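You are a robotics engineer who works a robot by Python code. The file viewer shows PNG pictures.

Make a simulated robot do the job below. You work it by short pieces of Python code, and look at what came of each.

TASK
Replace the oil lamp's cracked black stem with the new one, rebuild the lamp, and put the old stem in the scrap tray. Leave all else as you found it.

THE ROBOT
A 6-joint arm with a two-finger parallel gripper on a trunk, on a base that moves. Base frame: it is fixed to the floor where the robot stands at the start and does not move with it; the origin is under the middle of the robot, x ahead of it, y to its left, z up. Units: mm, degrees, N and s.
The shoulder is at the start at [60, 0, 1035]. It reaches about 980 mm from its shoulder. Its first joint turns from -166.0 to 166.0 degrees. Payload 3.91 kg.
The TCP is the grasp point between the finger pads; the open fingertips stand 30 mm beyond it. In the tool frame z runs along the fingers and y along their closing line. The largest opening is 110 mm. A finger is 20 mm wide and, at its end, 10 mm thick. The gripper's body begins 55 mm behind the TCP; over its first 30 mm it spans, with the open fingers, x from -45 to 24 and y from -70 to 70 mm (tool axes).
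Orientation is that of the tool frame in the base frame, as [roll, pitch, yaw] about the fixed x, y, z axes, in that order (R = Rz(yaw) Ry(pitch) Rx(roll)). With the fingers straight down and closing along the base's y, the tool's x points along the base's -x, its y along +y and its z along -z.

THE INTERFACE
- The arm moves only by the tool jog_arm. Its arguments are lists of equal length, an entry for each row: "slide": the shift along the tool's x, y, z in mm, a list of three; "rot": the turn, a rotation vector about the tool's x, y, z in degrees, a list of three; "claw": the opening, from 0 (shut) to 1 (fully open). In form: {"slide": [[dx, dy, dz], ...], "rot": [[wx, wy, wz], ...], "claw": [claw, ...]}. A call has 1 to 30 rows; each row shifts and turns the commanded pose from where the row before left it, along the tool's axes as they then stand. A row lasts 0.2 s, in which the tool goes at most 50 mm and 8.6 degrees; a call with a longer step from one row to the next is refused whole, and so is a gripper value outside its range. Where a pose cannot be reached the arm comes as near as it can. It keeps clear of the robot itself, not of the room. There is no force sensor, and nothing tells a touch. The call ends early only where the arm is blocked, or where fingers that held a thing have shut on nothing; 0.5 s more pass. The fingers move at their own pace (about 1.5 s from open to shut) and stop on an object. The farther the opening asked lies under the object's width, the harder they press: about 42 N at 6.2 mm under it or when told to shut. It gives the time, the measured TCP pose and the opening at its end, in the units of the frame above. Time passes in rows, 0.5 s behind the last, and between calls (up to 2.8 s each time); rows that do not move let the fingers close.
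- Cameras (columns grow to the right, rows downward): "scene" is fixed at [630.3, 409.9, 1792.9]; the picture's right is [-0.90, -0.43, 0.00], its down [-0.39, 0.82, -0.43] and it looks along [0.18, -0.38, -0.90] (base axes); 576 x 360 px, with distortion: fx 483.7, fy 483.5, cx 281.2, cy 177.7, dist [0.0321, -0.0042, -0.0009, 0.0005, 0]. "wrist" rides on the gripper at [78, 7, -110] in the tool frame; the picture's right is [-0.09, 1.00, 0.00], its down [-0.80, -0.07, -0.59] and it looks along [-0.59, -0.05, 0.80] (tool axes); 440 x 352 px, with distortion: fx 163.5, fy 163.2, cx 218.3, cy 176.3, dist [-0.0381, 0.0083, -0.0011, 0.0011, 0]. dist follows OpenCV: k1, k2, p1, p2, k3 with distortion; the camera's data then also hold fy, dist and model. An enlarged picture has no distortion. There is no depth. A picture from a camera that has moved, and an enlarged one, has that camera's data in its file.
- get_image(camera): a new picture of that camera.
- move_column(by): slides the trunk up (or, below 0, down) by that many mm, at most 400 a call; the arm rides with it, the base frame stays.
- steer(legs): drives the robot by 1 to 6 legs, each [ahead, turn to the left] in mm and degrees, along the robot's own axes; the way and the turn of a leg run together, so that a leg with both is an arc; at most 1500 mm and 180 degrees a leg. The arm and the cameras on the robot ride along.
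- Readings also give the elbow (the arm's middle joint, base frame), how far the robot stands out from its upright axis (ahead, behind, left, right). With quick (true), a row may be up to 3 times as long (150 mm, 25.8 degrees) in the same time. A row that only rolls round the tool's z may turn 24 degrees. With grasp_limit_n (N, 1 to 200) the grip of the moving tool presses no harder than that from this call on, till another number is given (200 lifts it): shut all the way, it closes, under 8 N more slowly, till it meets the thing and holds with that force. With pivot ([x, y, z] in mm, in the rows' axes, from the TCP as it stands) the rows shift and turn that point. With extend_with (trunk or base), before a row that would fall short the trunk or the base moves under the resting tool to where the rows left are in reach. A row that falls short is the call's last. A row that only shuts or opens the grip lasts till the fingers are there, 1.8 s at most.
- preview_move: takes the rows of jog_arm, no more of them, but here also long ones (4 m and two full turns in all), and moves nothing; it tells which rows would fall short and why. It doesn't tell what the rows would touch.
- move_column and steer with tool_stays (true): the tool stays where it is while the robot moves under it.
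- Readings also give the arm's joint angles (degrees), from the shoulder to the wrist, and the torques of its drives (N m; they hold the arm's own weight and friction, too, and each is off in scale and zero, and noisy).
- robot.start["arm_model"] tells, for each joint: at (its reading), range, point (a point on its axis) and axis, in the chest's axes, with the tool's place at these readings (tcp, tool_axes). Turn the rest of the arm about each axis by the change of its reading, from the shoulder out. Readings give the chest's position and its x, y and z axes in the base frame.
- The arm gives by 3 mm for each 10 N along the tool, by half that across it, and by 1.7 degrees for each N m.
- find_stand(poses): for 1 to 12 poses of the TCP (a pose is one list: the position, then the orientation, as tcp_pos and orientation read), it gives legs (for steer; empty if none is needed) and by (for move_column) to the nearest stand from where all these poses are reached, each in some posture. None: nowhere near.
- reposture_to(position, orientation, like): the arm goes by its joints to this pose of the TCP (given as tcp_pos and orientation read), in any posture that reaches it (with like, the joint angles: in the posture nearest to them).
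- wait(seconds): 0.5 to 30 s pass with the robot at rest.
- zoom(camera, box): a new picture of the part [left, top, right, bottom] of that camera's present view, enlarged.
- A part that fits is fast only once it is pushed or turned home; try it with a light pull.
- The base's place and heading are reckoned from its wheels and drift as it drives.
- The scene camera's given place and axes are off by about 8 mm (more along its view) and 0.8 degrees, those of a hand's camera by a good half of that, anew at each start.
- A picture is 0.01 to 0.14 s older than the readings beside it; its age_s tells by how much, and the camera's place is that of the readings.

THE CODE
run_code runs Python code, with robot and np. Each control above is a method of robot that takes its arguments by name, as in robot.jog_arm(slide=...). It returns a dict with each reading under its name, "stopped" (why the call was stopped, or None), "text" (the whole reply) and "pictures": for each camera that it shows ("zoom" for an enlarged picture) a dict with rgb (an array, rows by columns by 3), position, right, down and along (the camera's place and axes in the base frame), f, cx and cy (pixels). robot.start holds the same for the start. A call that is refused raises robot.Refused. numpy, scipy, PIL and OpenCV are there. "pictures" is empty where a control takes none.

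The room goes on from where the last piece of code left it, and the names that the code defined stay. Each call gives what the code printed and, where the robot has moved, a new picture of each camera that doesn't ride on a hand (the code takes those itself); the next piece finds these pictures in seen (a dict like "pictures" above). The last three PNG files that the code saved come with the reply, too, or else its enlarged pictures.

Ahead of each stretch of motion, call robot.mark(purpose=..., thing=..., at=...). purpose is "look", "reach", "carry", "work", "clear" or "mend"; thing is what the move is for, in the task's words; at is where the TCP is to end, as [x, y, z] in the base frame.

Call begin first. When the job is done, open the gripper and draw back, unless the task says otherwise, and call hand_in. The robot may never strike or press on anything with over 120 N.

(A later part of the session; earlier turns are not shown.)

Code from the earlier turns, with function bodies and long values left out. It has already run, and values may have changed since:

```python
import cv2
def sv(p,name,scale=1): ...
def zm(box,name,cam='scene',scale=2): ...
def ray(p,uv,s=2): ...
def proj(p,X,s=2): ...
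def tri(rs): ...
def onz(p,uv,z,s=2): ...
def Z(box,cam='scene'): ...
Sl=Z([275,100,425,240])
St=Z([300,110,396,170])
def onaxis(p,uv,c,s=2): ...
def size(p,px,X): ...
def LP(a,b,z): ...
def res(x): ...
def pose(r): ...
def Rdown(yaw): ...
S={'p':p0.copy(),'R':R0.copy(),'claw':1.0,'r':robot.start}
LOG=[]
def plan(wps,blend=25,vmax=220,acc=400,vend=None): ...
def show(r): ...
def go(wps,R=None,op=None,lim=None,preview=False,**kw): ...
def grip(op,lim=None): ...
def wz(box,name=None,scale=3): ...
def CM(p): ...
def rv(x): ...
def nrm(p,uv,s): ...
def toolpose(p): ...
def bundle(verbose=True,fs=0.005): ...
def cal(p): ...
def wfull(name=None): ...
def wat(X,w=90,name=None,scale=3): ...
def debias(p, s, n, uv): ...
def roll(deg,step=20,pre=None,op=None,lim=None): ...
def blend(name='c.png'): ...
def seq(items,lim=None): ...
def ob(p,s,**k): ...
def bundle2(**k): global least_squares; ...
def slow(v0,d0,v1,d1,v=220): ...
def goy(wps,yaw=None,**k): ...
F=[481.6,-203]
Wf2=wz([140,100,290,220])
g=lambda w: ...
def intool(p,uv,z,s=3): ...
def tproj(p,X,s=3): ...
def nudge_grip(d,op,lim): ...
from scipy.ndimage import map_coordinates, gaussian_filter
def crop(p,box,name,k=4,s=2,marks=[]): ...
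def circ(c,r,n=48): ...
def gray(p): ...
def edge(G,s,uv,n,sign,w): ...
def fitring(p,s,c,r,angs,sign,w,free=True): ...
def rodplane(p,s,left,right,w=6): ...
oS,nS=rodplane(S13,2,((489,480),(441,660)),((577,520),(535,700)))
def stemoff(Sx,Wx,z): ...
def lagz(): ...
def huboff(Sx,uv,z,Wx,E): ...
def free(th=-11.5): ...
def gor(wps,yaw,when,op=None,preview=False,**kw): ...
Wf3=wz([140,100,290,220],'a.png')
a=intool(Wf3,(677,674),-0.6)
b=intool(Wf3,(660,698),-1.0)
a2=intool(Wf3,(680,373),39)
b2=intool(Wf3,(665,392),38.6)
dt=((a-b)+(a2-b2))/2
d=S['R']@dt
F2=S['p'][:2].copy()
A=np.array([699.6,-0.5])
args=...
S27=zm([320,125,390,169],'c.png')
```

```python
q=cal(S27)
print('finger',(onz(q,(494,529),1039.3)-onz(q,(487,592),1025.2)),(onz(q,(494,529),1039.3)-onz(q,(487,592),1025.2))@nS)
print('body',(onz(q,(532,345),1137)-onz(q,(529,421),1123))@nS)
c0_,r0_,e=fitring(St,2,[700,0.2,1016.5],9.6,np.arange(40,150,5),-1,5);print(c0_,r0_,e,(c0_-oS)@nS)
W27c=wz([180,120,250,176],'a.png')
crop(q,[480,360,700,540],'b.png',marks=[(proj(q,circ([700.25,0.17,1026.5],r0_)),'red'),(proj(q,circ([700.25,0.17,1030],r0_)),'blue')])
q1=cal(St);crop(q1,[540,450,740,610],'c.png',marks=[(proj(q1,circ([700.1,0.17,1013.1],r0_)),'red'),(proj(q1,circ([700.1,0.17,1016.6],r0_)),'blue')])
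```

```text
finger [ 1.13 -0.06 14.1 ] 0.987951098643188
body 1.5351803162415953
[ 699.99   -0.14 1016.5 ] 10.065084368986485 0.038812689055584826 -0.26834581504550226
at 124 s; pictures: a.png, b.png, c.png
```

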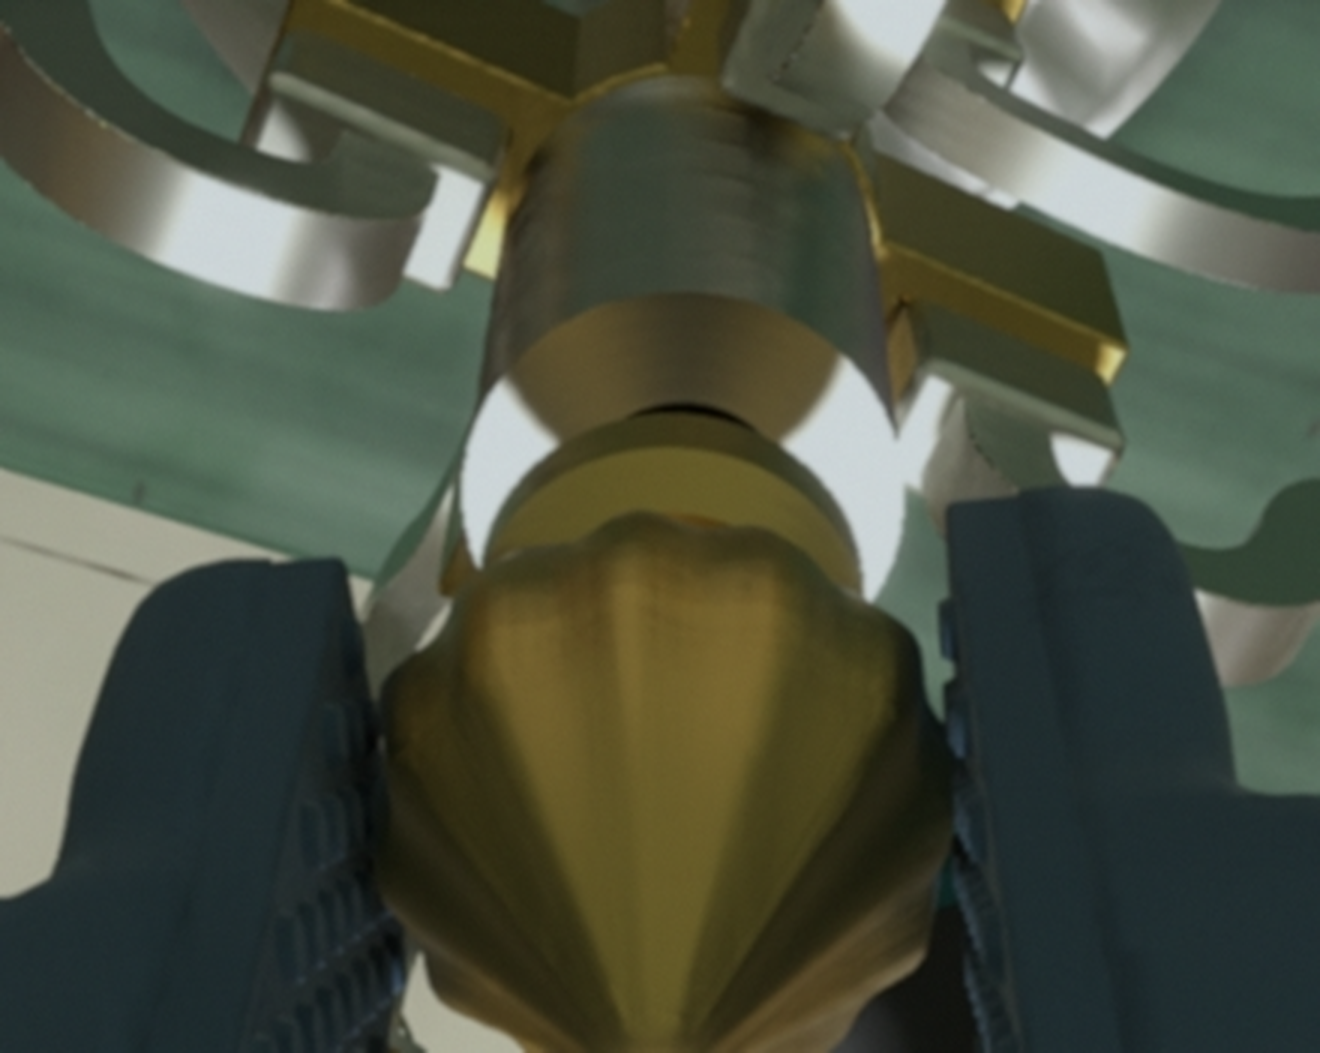

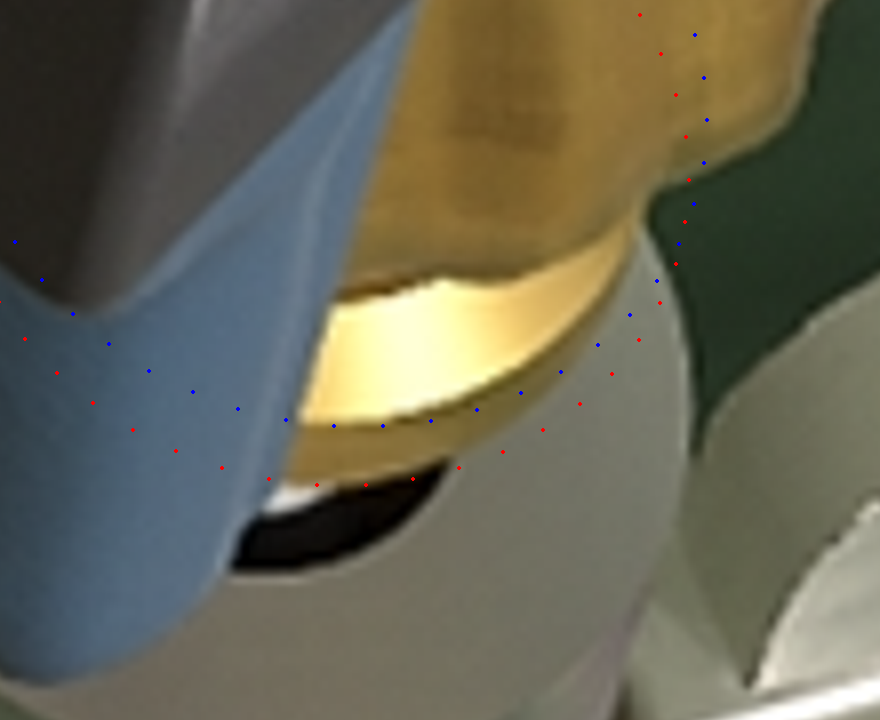

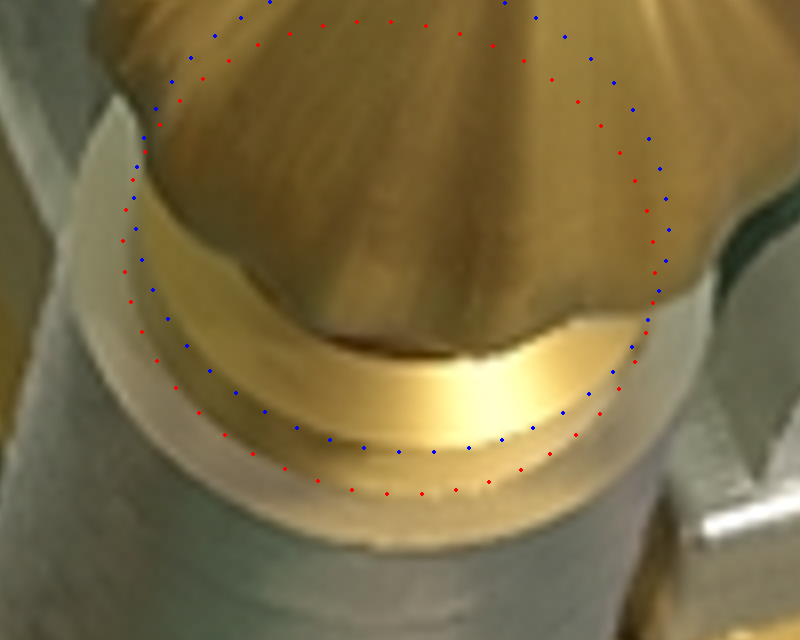

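```python
A=np.array([698.85,-0.8])
go([[*A,1068.5],[*A,1064]],vmax=10,blend=.5);l=lagz()
if S['r']['joint torques'][1]<-28.3:
    go([[*A,1058.3]],vmax=10);lagz()
W28=wz([140,100,290,220],'b.png');S28=zm([320,125,390,169],'c.png')
```

```text
t 125.4 stop None tcp [700.5, 0.5, 1064.7] cmd [ 698.85   -0.8  1064.  ] ori [-179.9, 0.0, -16.0] open 26.3 
  tq [0.25, -29.83, 0.96, -10.75, 0.03, -0.01, 0.1] chest [-0.7, 1.6, 1035.0]
lag 0.7000000000000455
t 126.2 stop None tcp [700.2, -0.2, 1061.3] cmd [ 698.85   -0.8  1058.3 ] ori [-179.9, -0.2, -16.0] open 26.3 
  tq [1.67, -25.31, 0.95, -7.5, -0.2, 0.53, -0.02] chest [-1.0, 1.6, 1035.2]
lag 3.0
at 126 s; pictures: scene, b.png, c.png
```

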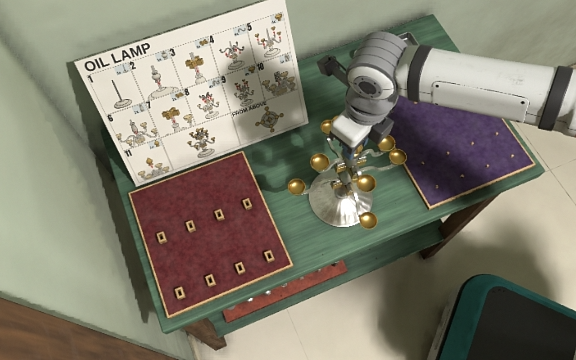

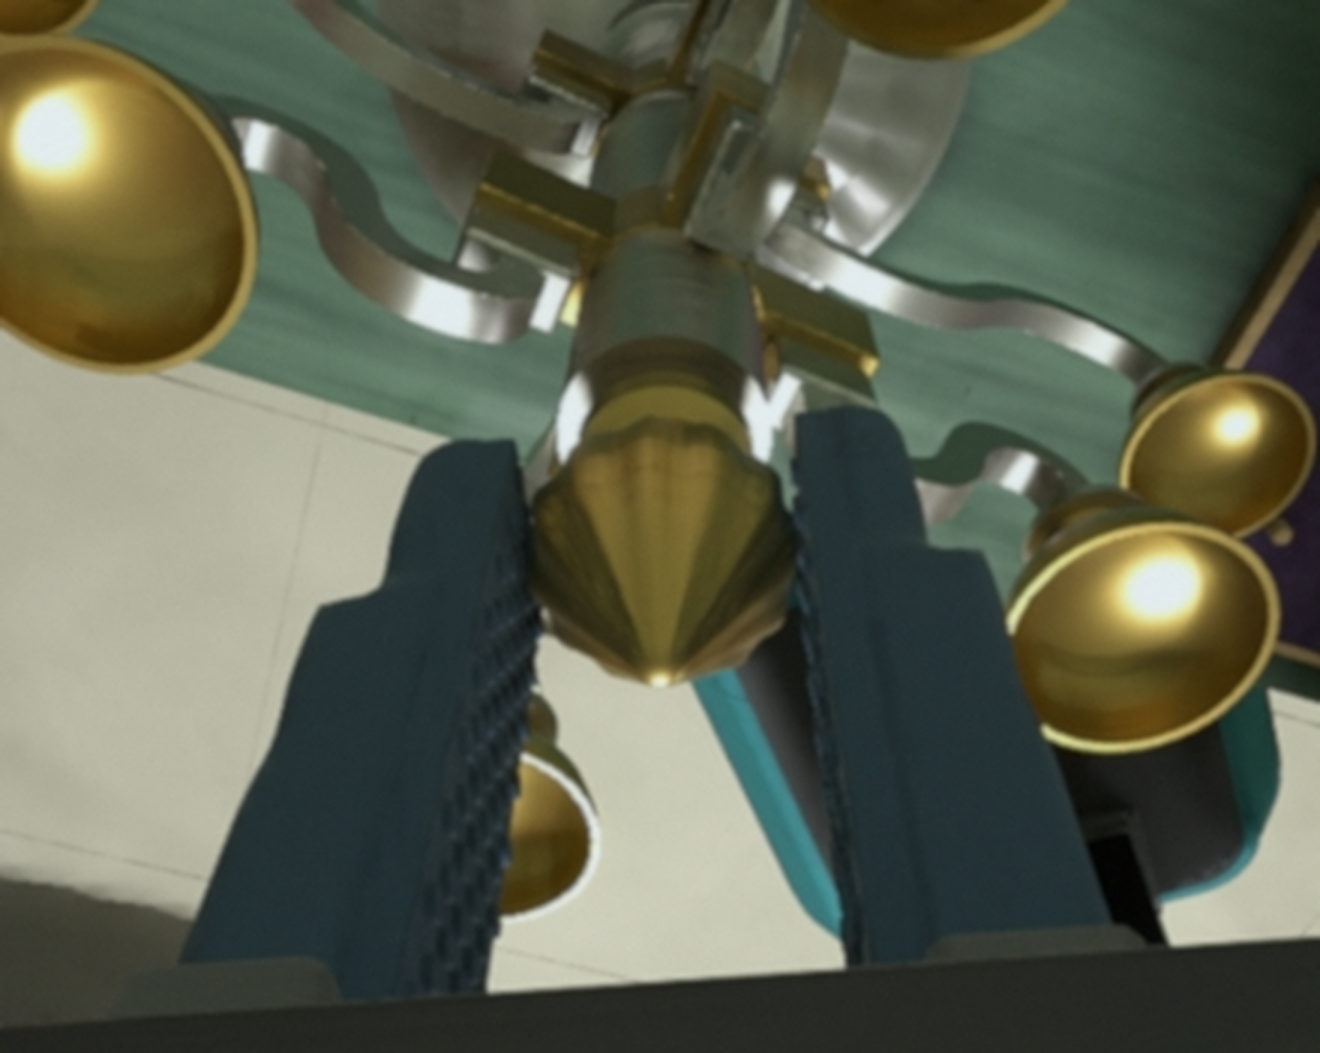

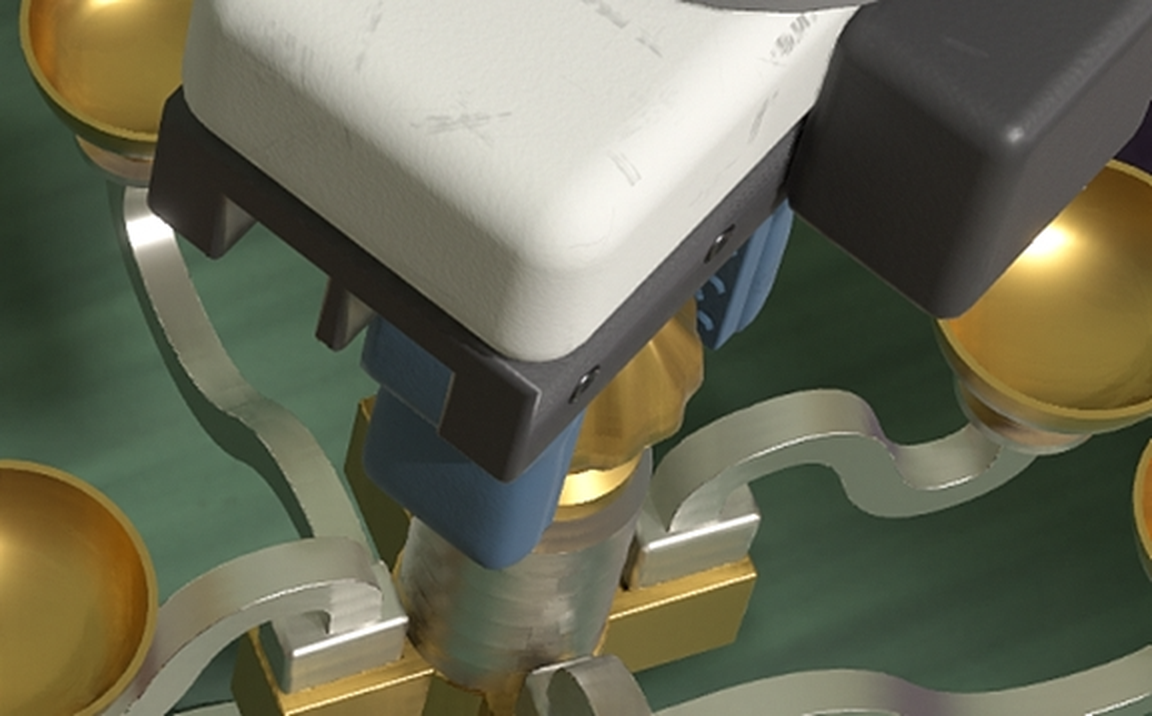

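```python
def finz(name=None):
    p=Z([320,125,390,169]);q=cal(p);G=gray(p)
    if name: crop(p,[440,380,720,580],name)
    zs=np.arange(1015,1023,.05);sc=[]
    a=np.radians(np.arange(122,160,3));e=np.stack([np.cos(a),np.sin(a),0*a],1)
    for z in zs:
        v=[map_coordinates(G,proj(q,np.array([c0_[0],c0_[1],z])+(r0_+k)*e,1)[:,::-1].T,order=1).mean() for k in(-.25,.25)];sc.append(v[0]-v[1])
    i=np.argmax(sc);print('finial above first height: %.2f (contrast %.0f)'%(zs[i]-1016.5,sc[i]));return zs[i]-1016.5
finz()
robot.mark(purpose='work',thing='finial',at=[*A,1058])
seq([('r',-330,23.9)]);tot=330
finz('a.png');wz([140,100,290,220],'b.png');blend()
```

```text
finial above first height: 4.15 (contrast 109)
t 129.5 stop None tcp [700.4, -0.6, 1059.5] cmd [ 698.85   -0.8  1058.3 ] ori [-179.9, 0.1, 13.7] open 26.3 
  tq [1.5, -26.71, 0.9, -8.56, -0.1, 0.46, 0.1] chest [-0.7, 1.6, 1035.0]
  yaw cmd -166 j7 166.3
finial above first height: 6.45 (contrast 1)
at 130 s; pictures: scene, a.png, b.png, c.png
```

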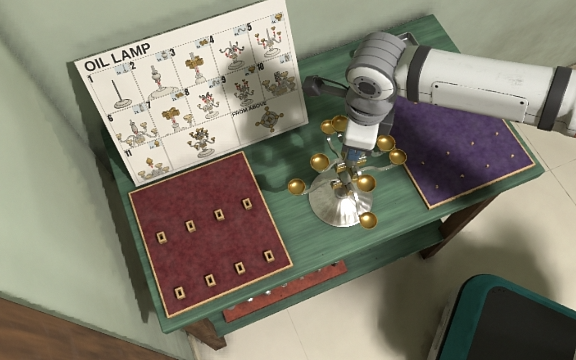

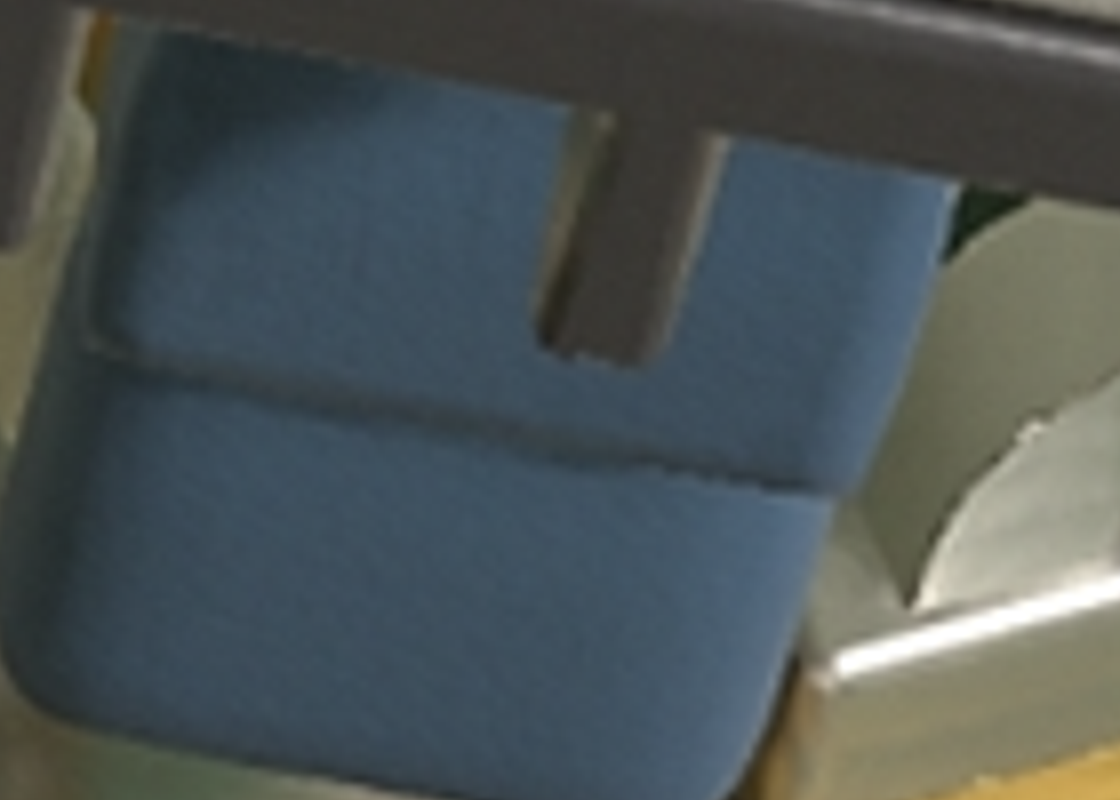

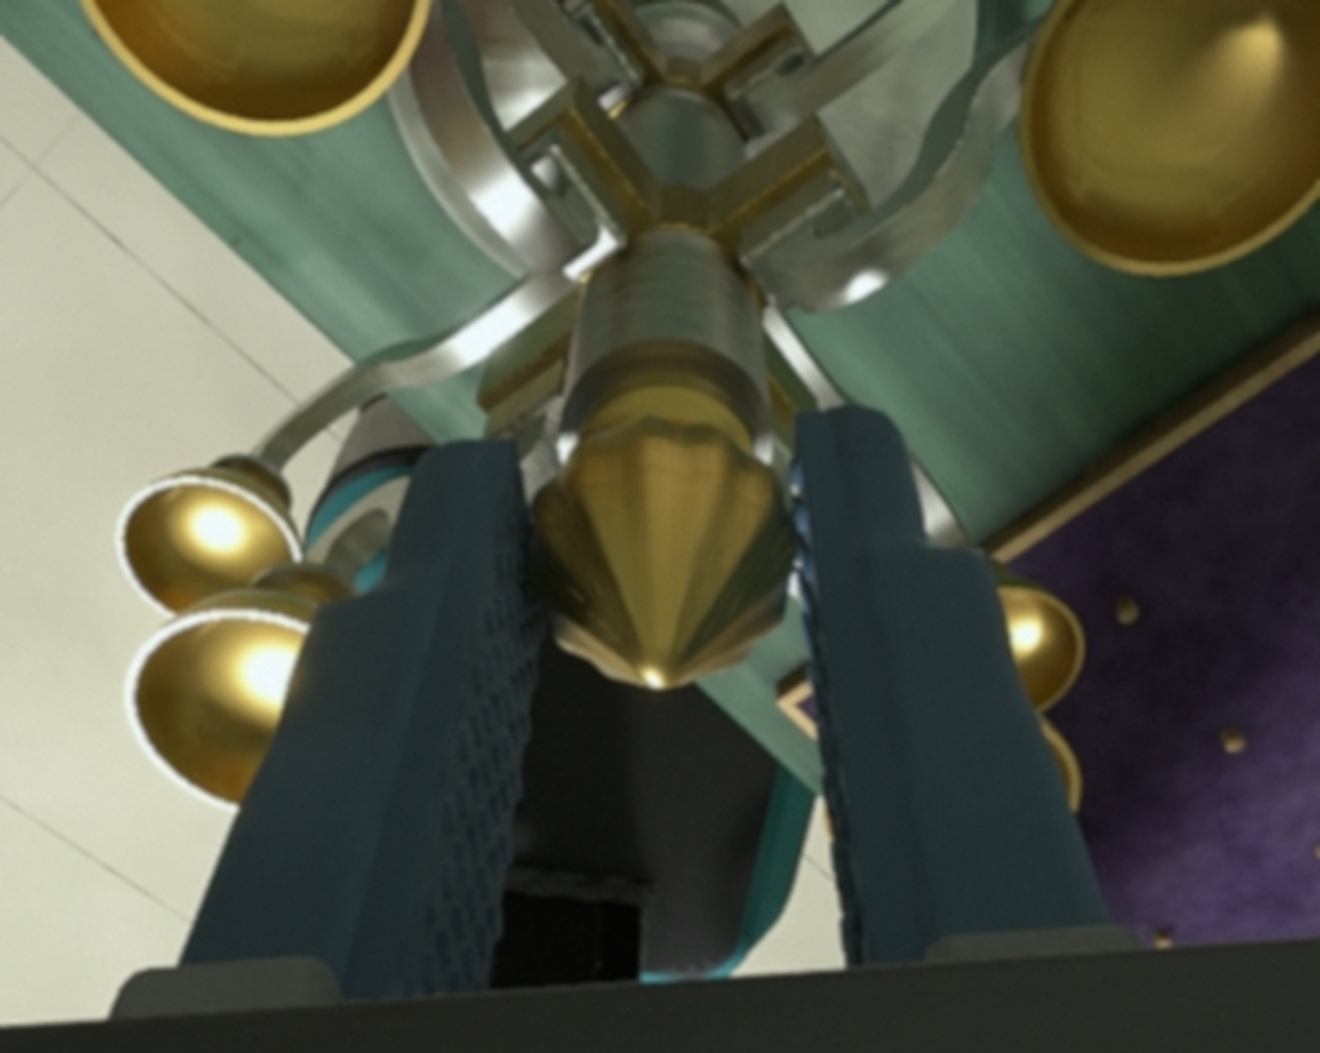

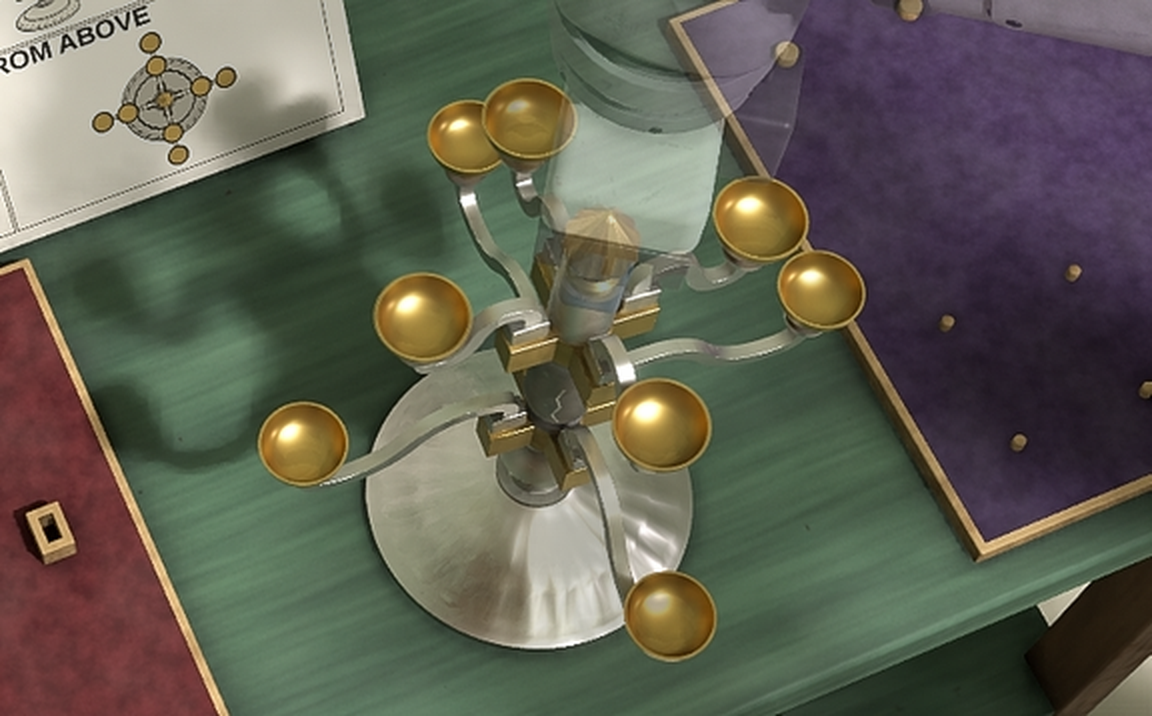

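```python
def seq(items,lim=None):
    sl=[];ro=[];cl=[];c=S['claw'];dp=np.zeros(3);dy=0
    for it in items:
        if it[0]=='z': it=('m',[0,0,it[1]])
        if it[0]=='m': sl.append((Rdown(S['yaw']+dy).T@np.array(it[1],float)).tolist());ro.append([0,0,0]);cl.append(c);dp+=it[1]
        if it[0]=='o': c=it[1]/110;sl.append([0,0,0]);ro.append([0,0,0]);cl.append(c)
        if it[0]=='r':
            n=int(np.ceil(abs(it[1])/it[2]));sl+=[[0,0,0]]*n;ro+=[[0,0,-it[1]/n]]*n;cl+=[c]*n;dy+=it[1]
    a=dict(slide=sl,rot=ro,claw=cl)
    if lim is not None:a['grasp_limit_n']=lim
    r=robot.jog_arm(**a)
    S['yaw']+=dy;S.update(p=S['p']+dp,R=Rdown(S['yaw']),r=r,claw=c);LOG.append((S['p'].copy(),S['R'],r));show(r);print('  yaw cmd',S['yaw'],'j7',r['joint angles'][6])
    if r['stopped']: print(r['text']); raise RuntimeError('stopped')
A=A+[.5,.35]
robot.mark(purpose='work',thing='finial',at=[*A,1057])
seq([('m',[.5,.35,0]),('o',38),('r',330,23.9)])
h=finz('a.png')
if h<3.7:
    seq([('o',0),('z',-1.0),('r',-330,23.9)]);tot+=330
blend()
```

```text
t 133.5 stop None tcp [699.6, 1.1, 1058.4] cmd [ 699.35   -0.45 1058.3 ] ori [179.6, -0.1, -15.9] open 37.5 
  tq [0.59, -29.45, 1.09, -10.69, 0.06, 0.07, 0.07] chest [-0.8, 1.6, 1035.0]
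  yaw cmd 164 j7 -163.9
finial above first height: 3.25 (contrast 111)
t 138.0 stop None tcp [701.2, -0.2, 1055.9] cmd [ 699.35   -0.45 1057.3 ] ori [179.9, -0.2, 13.8] open 26.6 
  tq [0.28, -27.99, 0.78, -10.98, 0.16, -0.08, -0.04] chest [-0.9, 1.5, 1035.0]
  yaw cmd -166 j7 166.2
at 138 s; pictures: scene, a.png, c.png
```

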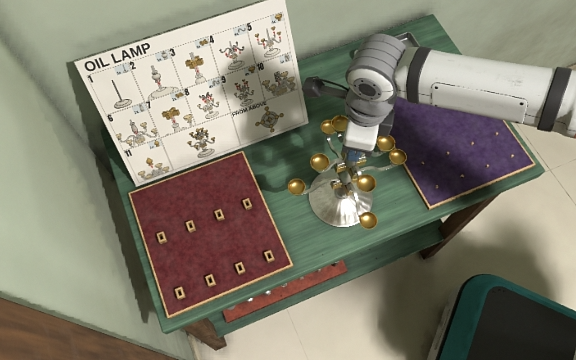

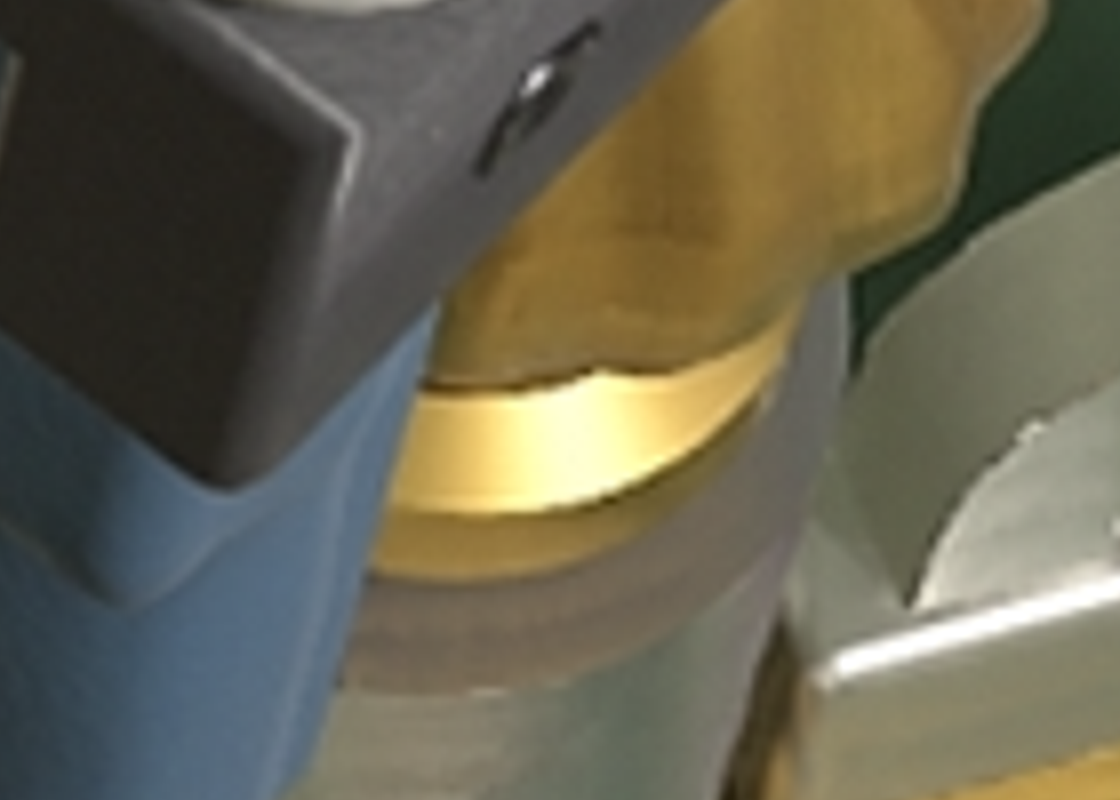

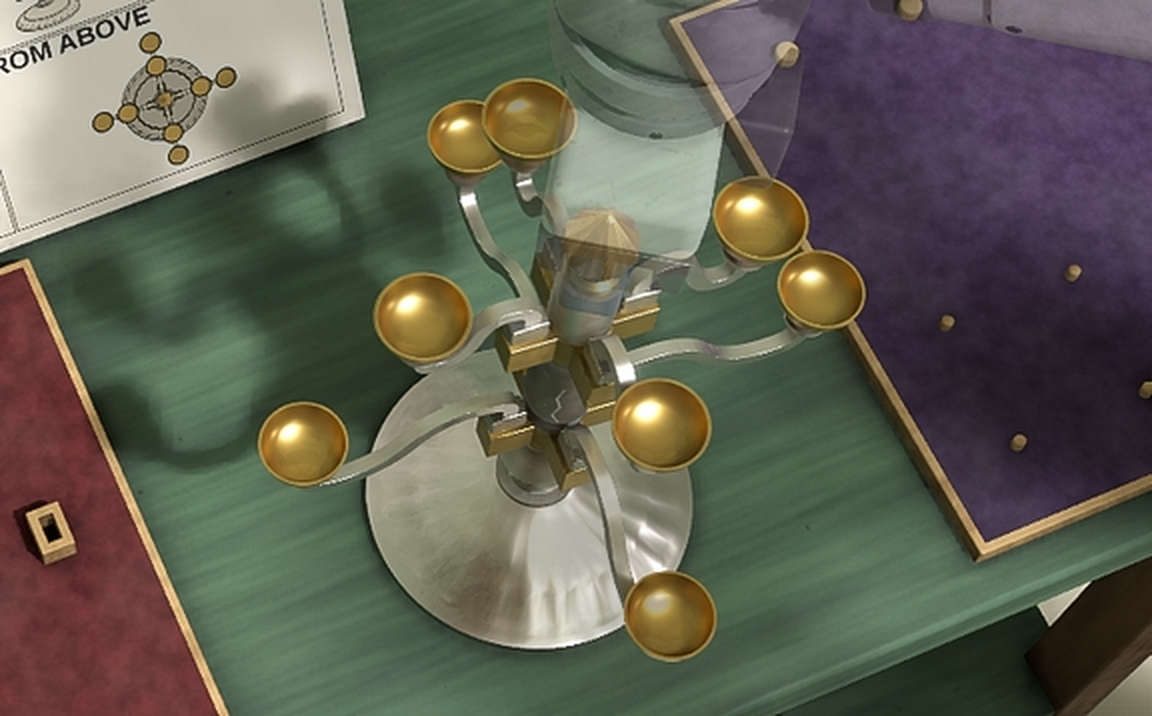

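```python
for k in range(2):
    robot.mark(purpose='work',thing='finial',at=[*A,S['p'][2]-1])
    seq([('o',38),('r',330,23.9)])
    h=finz('a.png')
    if h<1.2: break
    seq([('o',0),('z',-1.0),('r',-330,23.9)]);tot+=330
print(tot);blend();wz([140,100,290,220],'b.png');
```

```text
t 141.8 stop None tcp [701.6, 0.2, 1057.2] cmd [ 699.35   -0.45 1057.3 ] ori [-179.8, 0.1, -15.7] open 37.6 
  tq [0.95, -29.37, 0.88, -10.18, 0.19, -0.09, 0.08] chest [-0.9, 1.5, 1035.0]
  yaw cmd 164 j7 -164.4
finial above first height: 2.35 (contrast 107)
t 146.5 stop None tcp [700.7, 0.6, 1057.0] cmd [ 699.35   -0.45 1056.3 ] ori [-179.9, -0.1, 13.8] open 26.4 
  tq [1.93, -27.87, 0.97, -9.7, -0.22, 0.36, 0.08] chest [-0.6, 1.7, 1035.0]
  yaw cmd -166 j7 166.0
t 150.3 stop None tcp [700.6, 0.3, 1056.6] cmd [ 699.35   -0.45 1056.3 ] ori [179.9, 0.0, -16.0] open 37.3 
  tq [1.2, -29.35, 0.92, -10.86, 0.17, 0.0, 0.11] chest [-0.8, 1.5, 1035.0]
  yaw cmd 164 j7 -164.0
finial above first height: 1.45 (contrast 95)
t 154.8 stop None tcp [699.9, 0.4, 1055.9] cmd [ 699.35   -0.45 1055.3 ] ori [-179.9, -0.1, 14.1] open 26.6 
  tq [1.36, -28.58, 1.05, -9.58, -0.52, 0.34, 0.13] chest [-0.6, 1.6, 1035.0]
  yaw cmd -166 j7 166.0
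1320
at 155 s; pictures: scene, a.png, c.png, b.png
```

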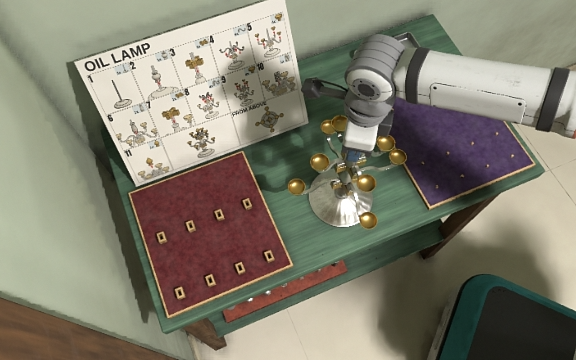

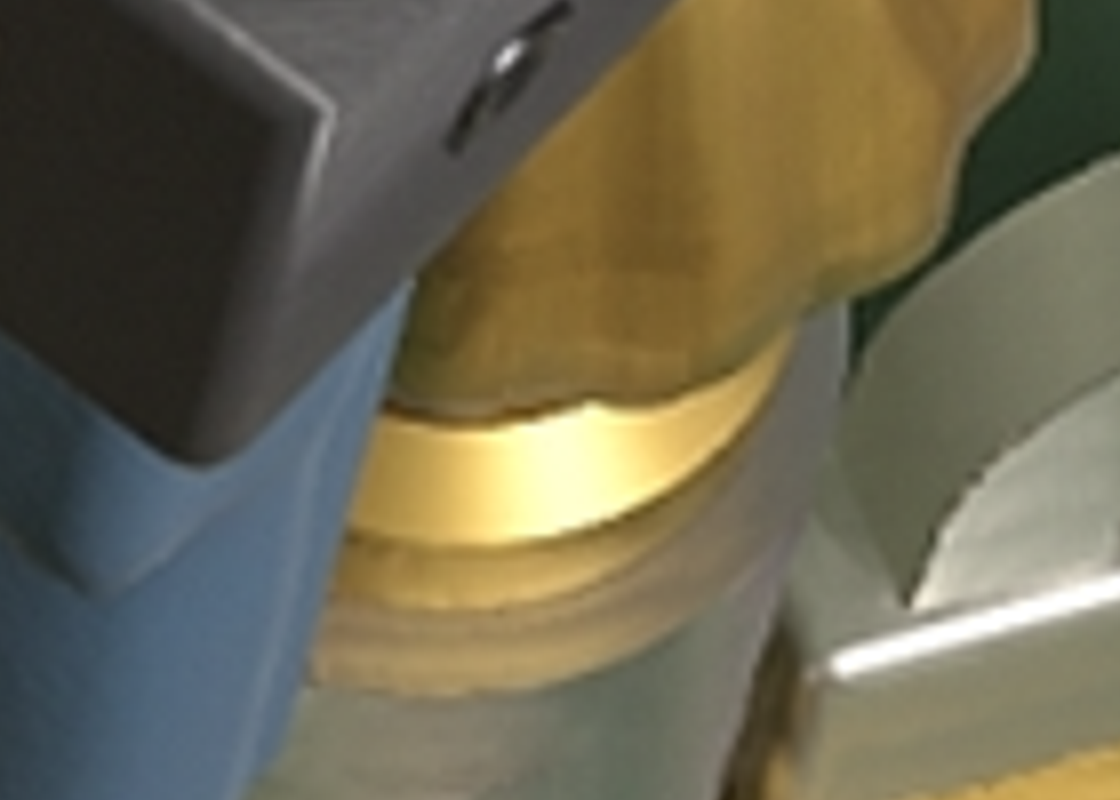

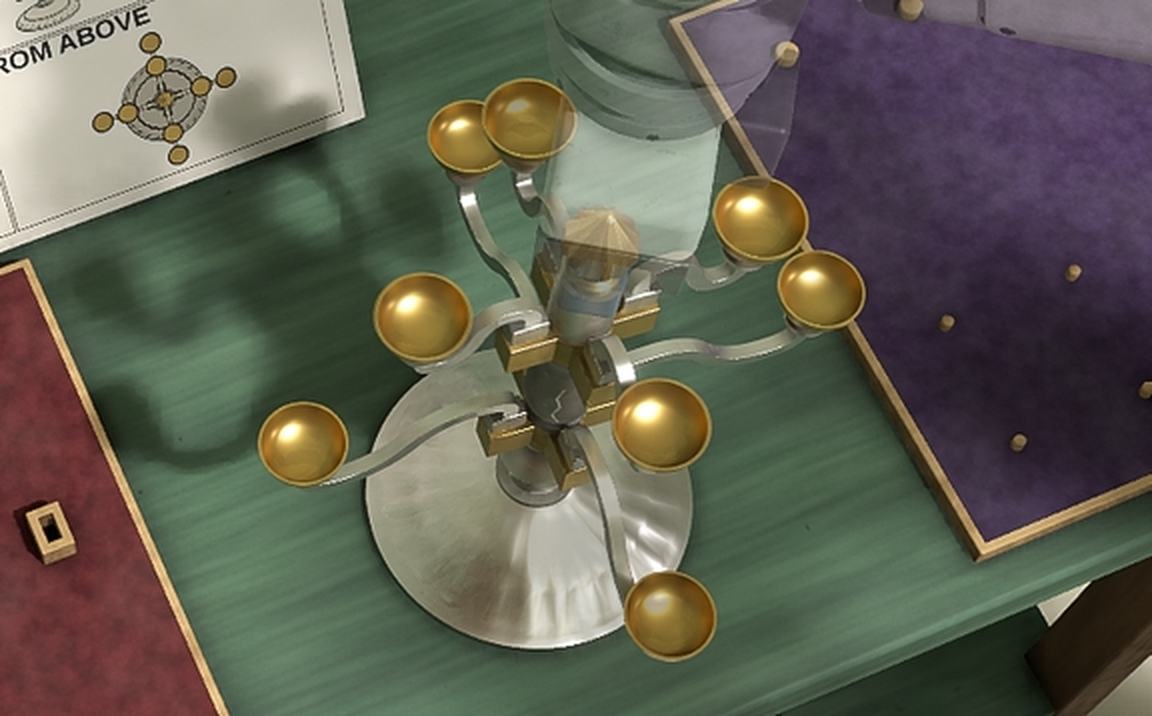

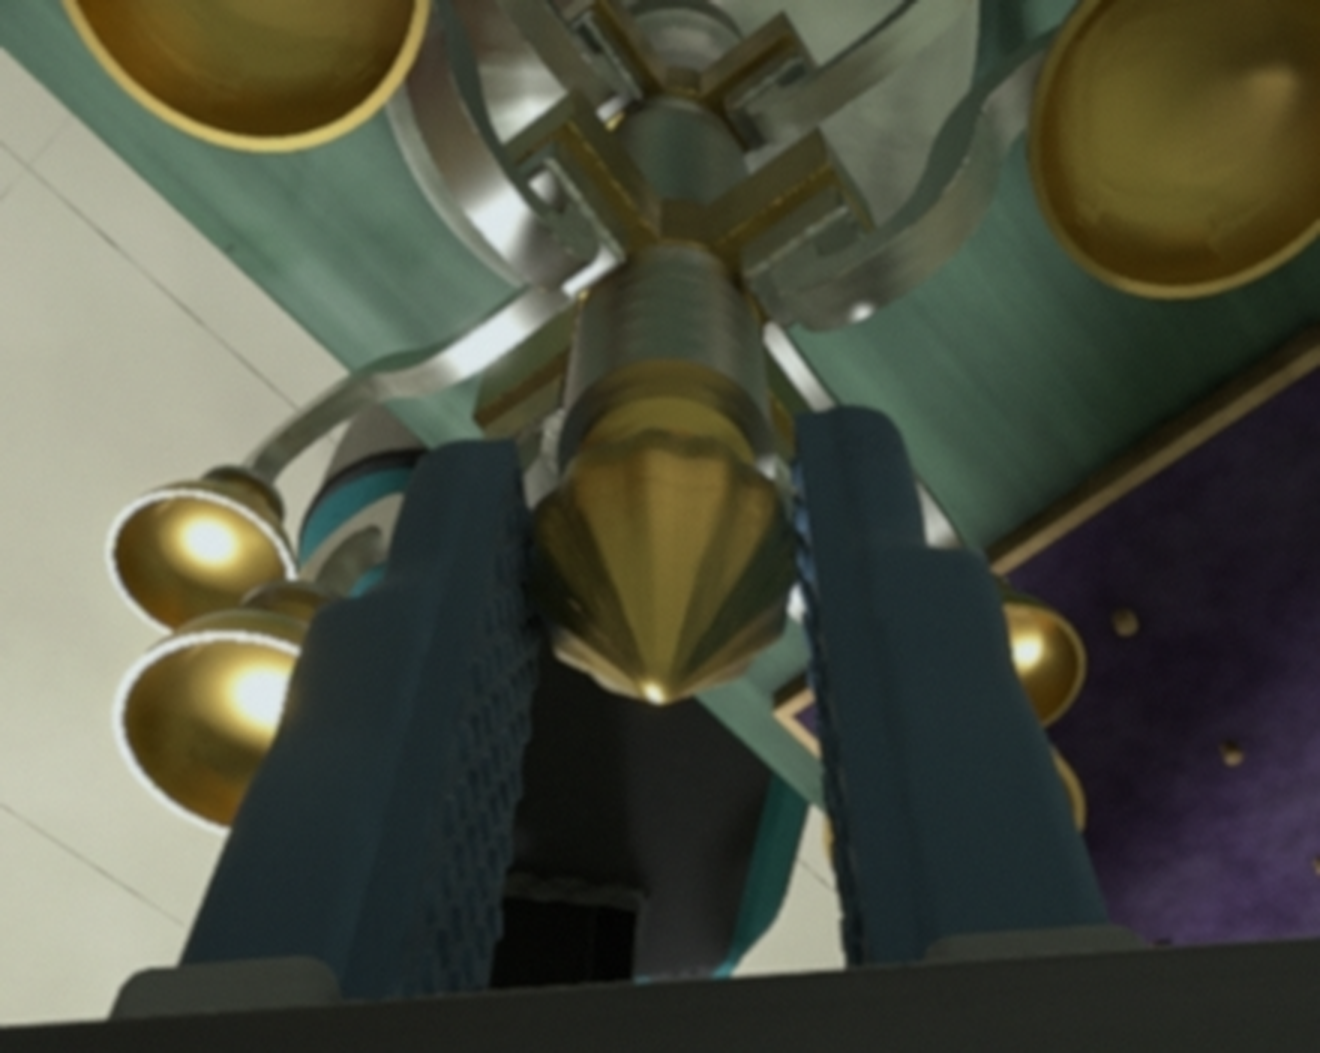

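```python
def lampang():
    p=Z([275,100,425,240]);out=[]
    for u in ((303.5,444),(671,616)):
        x,y=int(u[0]/2),int(u[1]/2);f=lambda w:(w['rgb'][...,0].astype(np.float32)-w['rgb'][...,2])
        T=f(Sl)[y-27:y+27,x-27:x+27];I=f(p)[max(0,y-50):y+50,x-60:x+60];m=cv2.matchTemplate(I,T,cv2.TM_CCOEFF_NORMED);j,i=np.unravel_index(m.argmax(),m.shape)
        out.append((int(i-33),int(j-23),round(float(m.max()),2)))
    print('cup shifts px',out);return max(np.hypot(o[0],o[1]) for o in out)
robot.mark(purpose='work',thing='finial',at=[*A,S['p'][2]-.7])
seq([('o',38),('r',330,23.9)])
h=finz('a.png')
first=max(15,h*360-80)
seq([('o',0),('z',-.7),('r',-first,23.9)]);tot+=first;op0=S['r']['opening']
for k in range(8):
    if lampang()>1.5 or abs(S['r']['joint torques'][6]-.04)>.22 or abs(S['r']['opening']-op0)>.5: break
    seq([('r',-15,8)]);tot+=15
print(tot);finz('a.png');blend();wz([140,100,290,220],'b.png');
```

```text
t 158.6 stop None tcp [700.2, 0.2, 1055.9] cmd [ 699.35   -0.45 1055.3 ] ori [180.0, 0.1, -15.6] open 37.1 
  tq [-0.06, -28.42, 1.01, -10.87, 0.0, 0.01, 0.02] chest [-0.9, 1.5, 1035.0]
  yaw cmd 164 j7 -164.4
finial above first height: 0.60 (contrast 76)
t 161.5 stop None tcp [699.2, -1.0, 1055.5] cmd [ 699.35   -0.45 1054.6 ] ori [179.9, 0.0, -151.9] open 26.4 
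  tq [-0.58, -28.21, 0.8, -11.81, 0.25, -0.6, 0.24] chest [-1.2, 1.5, 1035.0]
  yaw cmd 28.000000000687578 j7 -28.1
cup shifts px [(0, 0, 1.0), (0, 0, 0.91)]
t 162.3 stop None tcp [702.2, 0.2, 1055.7] cmd [ 699.35   -0.45 1054.6 ] ori [179.9, 0.1, -166.6] open 26.4 
  tq [0.61, -28.22, 0.71, -10.99, 0.36, -0.11, 0.26] chest [-1.0, 1.5, 1035.0]
  yaw cmd 13.000000000687578 j7 -13.4
cup shifts px [(0, 0, 1.0), (0, 0, 0.91)]
t 163.0 stop None tcp [701.8, -0.4, 1054.7] cmd [ 699.35   -0.45 1054.6 ] ori [-180.0, 0.2, 178.6] open 26.4 
  tq [0.49, -28.06, 1.1, -10.38, 0.34, 0.11, 0.32] chest [-0.8, 1.5, 1035.0]
  yaw cmd -1.999999999312422 j7 1.3
cup shifts px [(0, 0, 1.0), (0, 0, 0.91)]
1485.9999999993124
finial above first height: 6.45 (contrast 1)
at 163 s; pictures: scene, a.png, c.png, b.png
```

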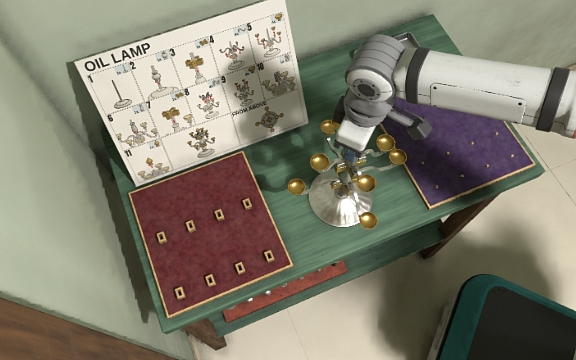

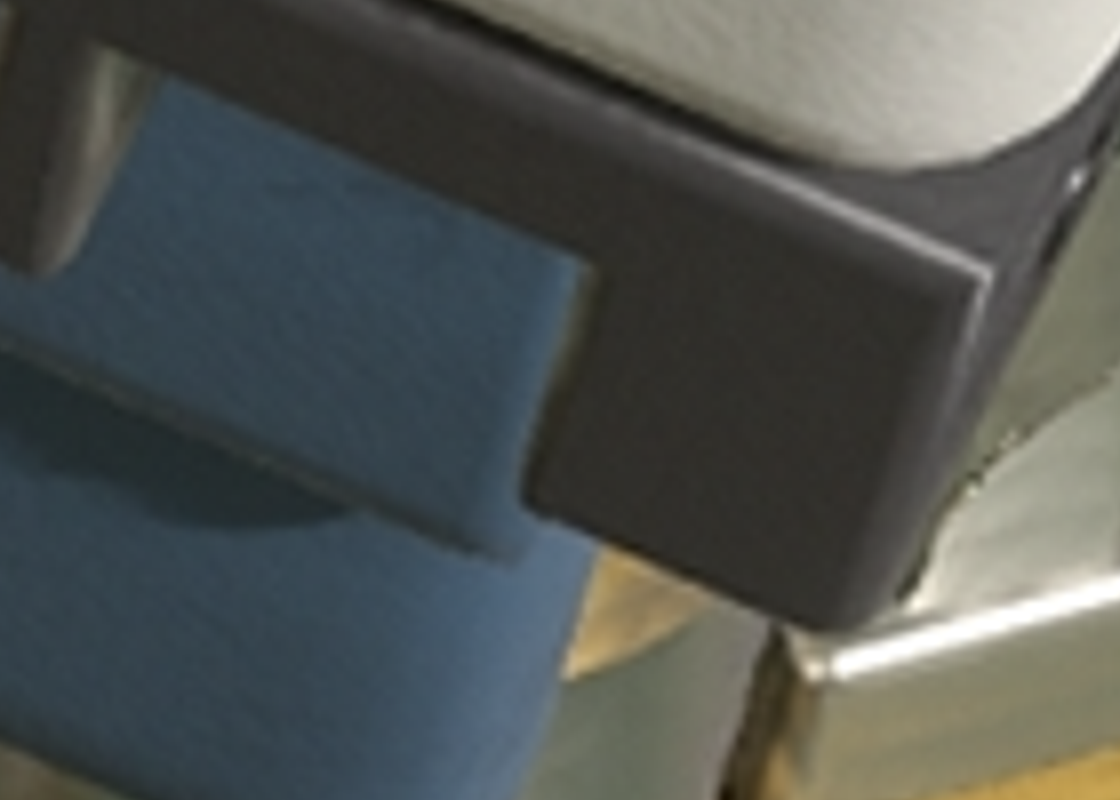

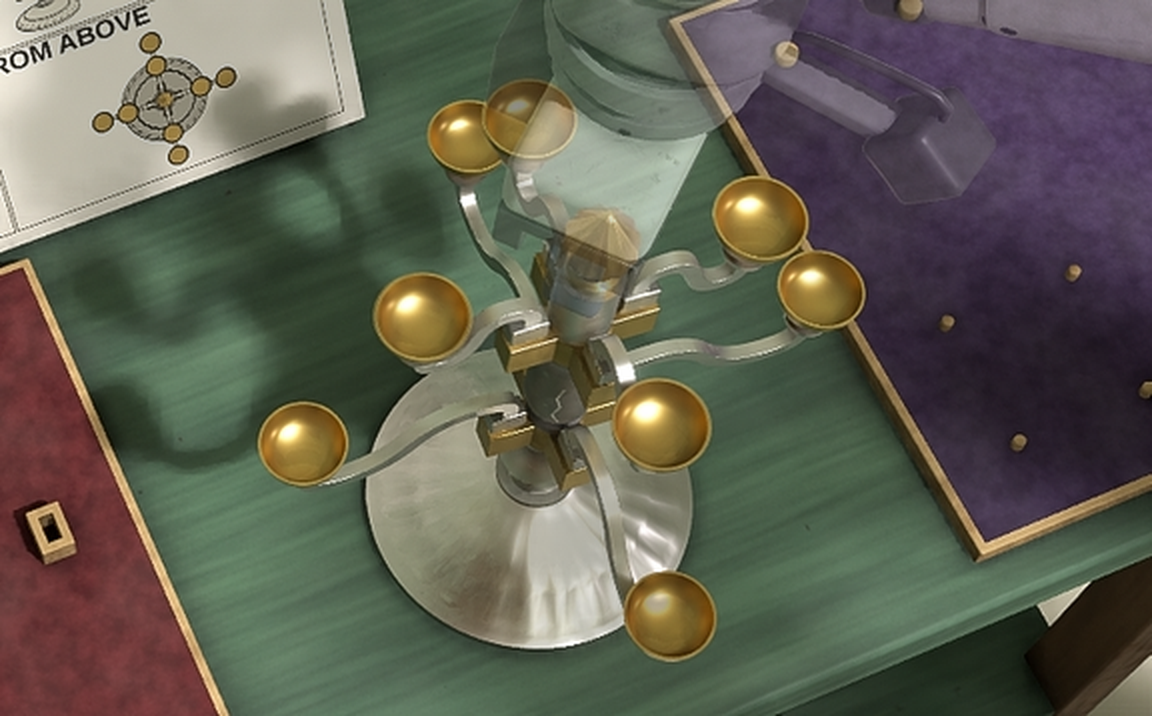

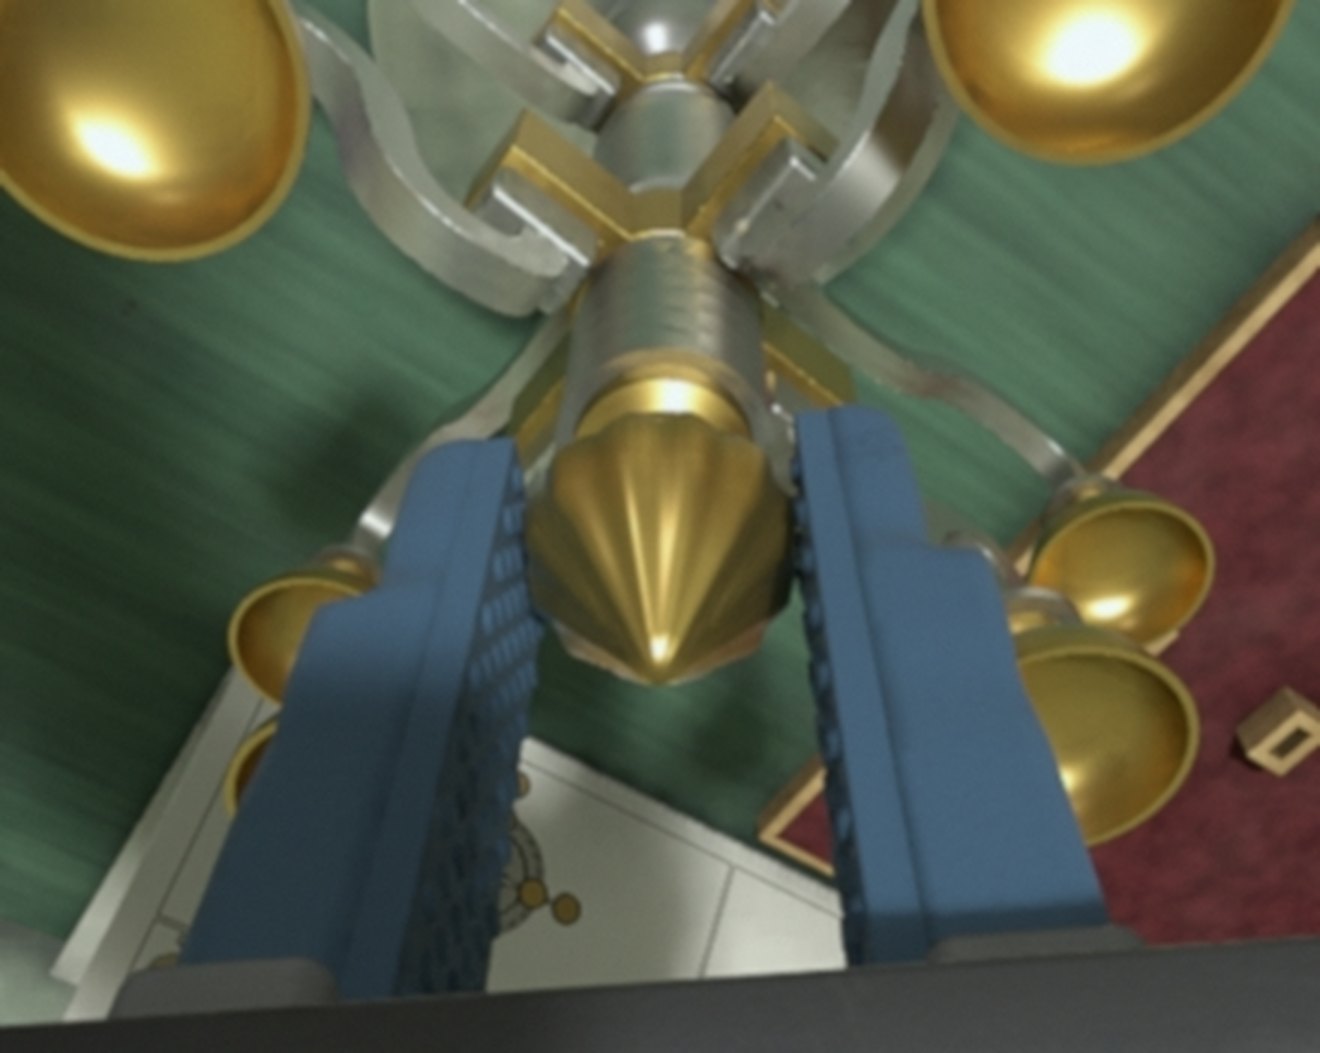

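```python
wa=wz([180,135,250,191],'a.png',2)
seq([('r',-10,5)]);tot+=10
wb=wz([180,135,250,191],'b.png',2);lampang()
```

```text
t 163.7 stop None tcp [701.4, -0.5, 1054.6] cmd [ 699.35   -0.45 1054.6 ] ori [-180.0, 0.1, 168.5] open 26.4 
  tq [0.72, -28.38, 0.94, -10.12, 0.21, 0.1, 0.51] chest [-0.9, 1.5, 1035.0]
  yaw cmd -11.999999999312422 j7 11.6
cup shifts px [(0, 0, 1.0), (0, 0, 0.91)]
at 164 s; pictures: scene, a.png, b.png
```

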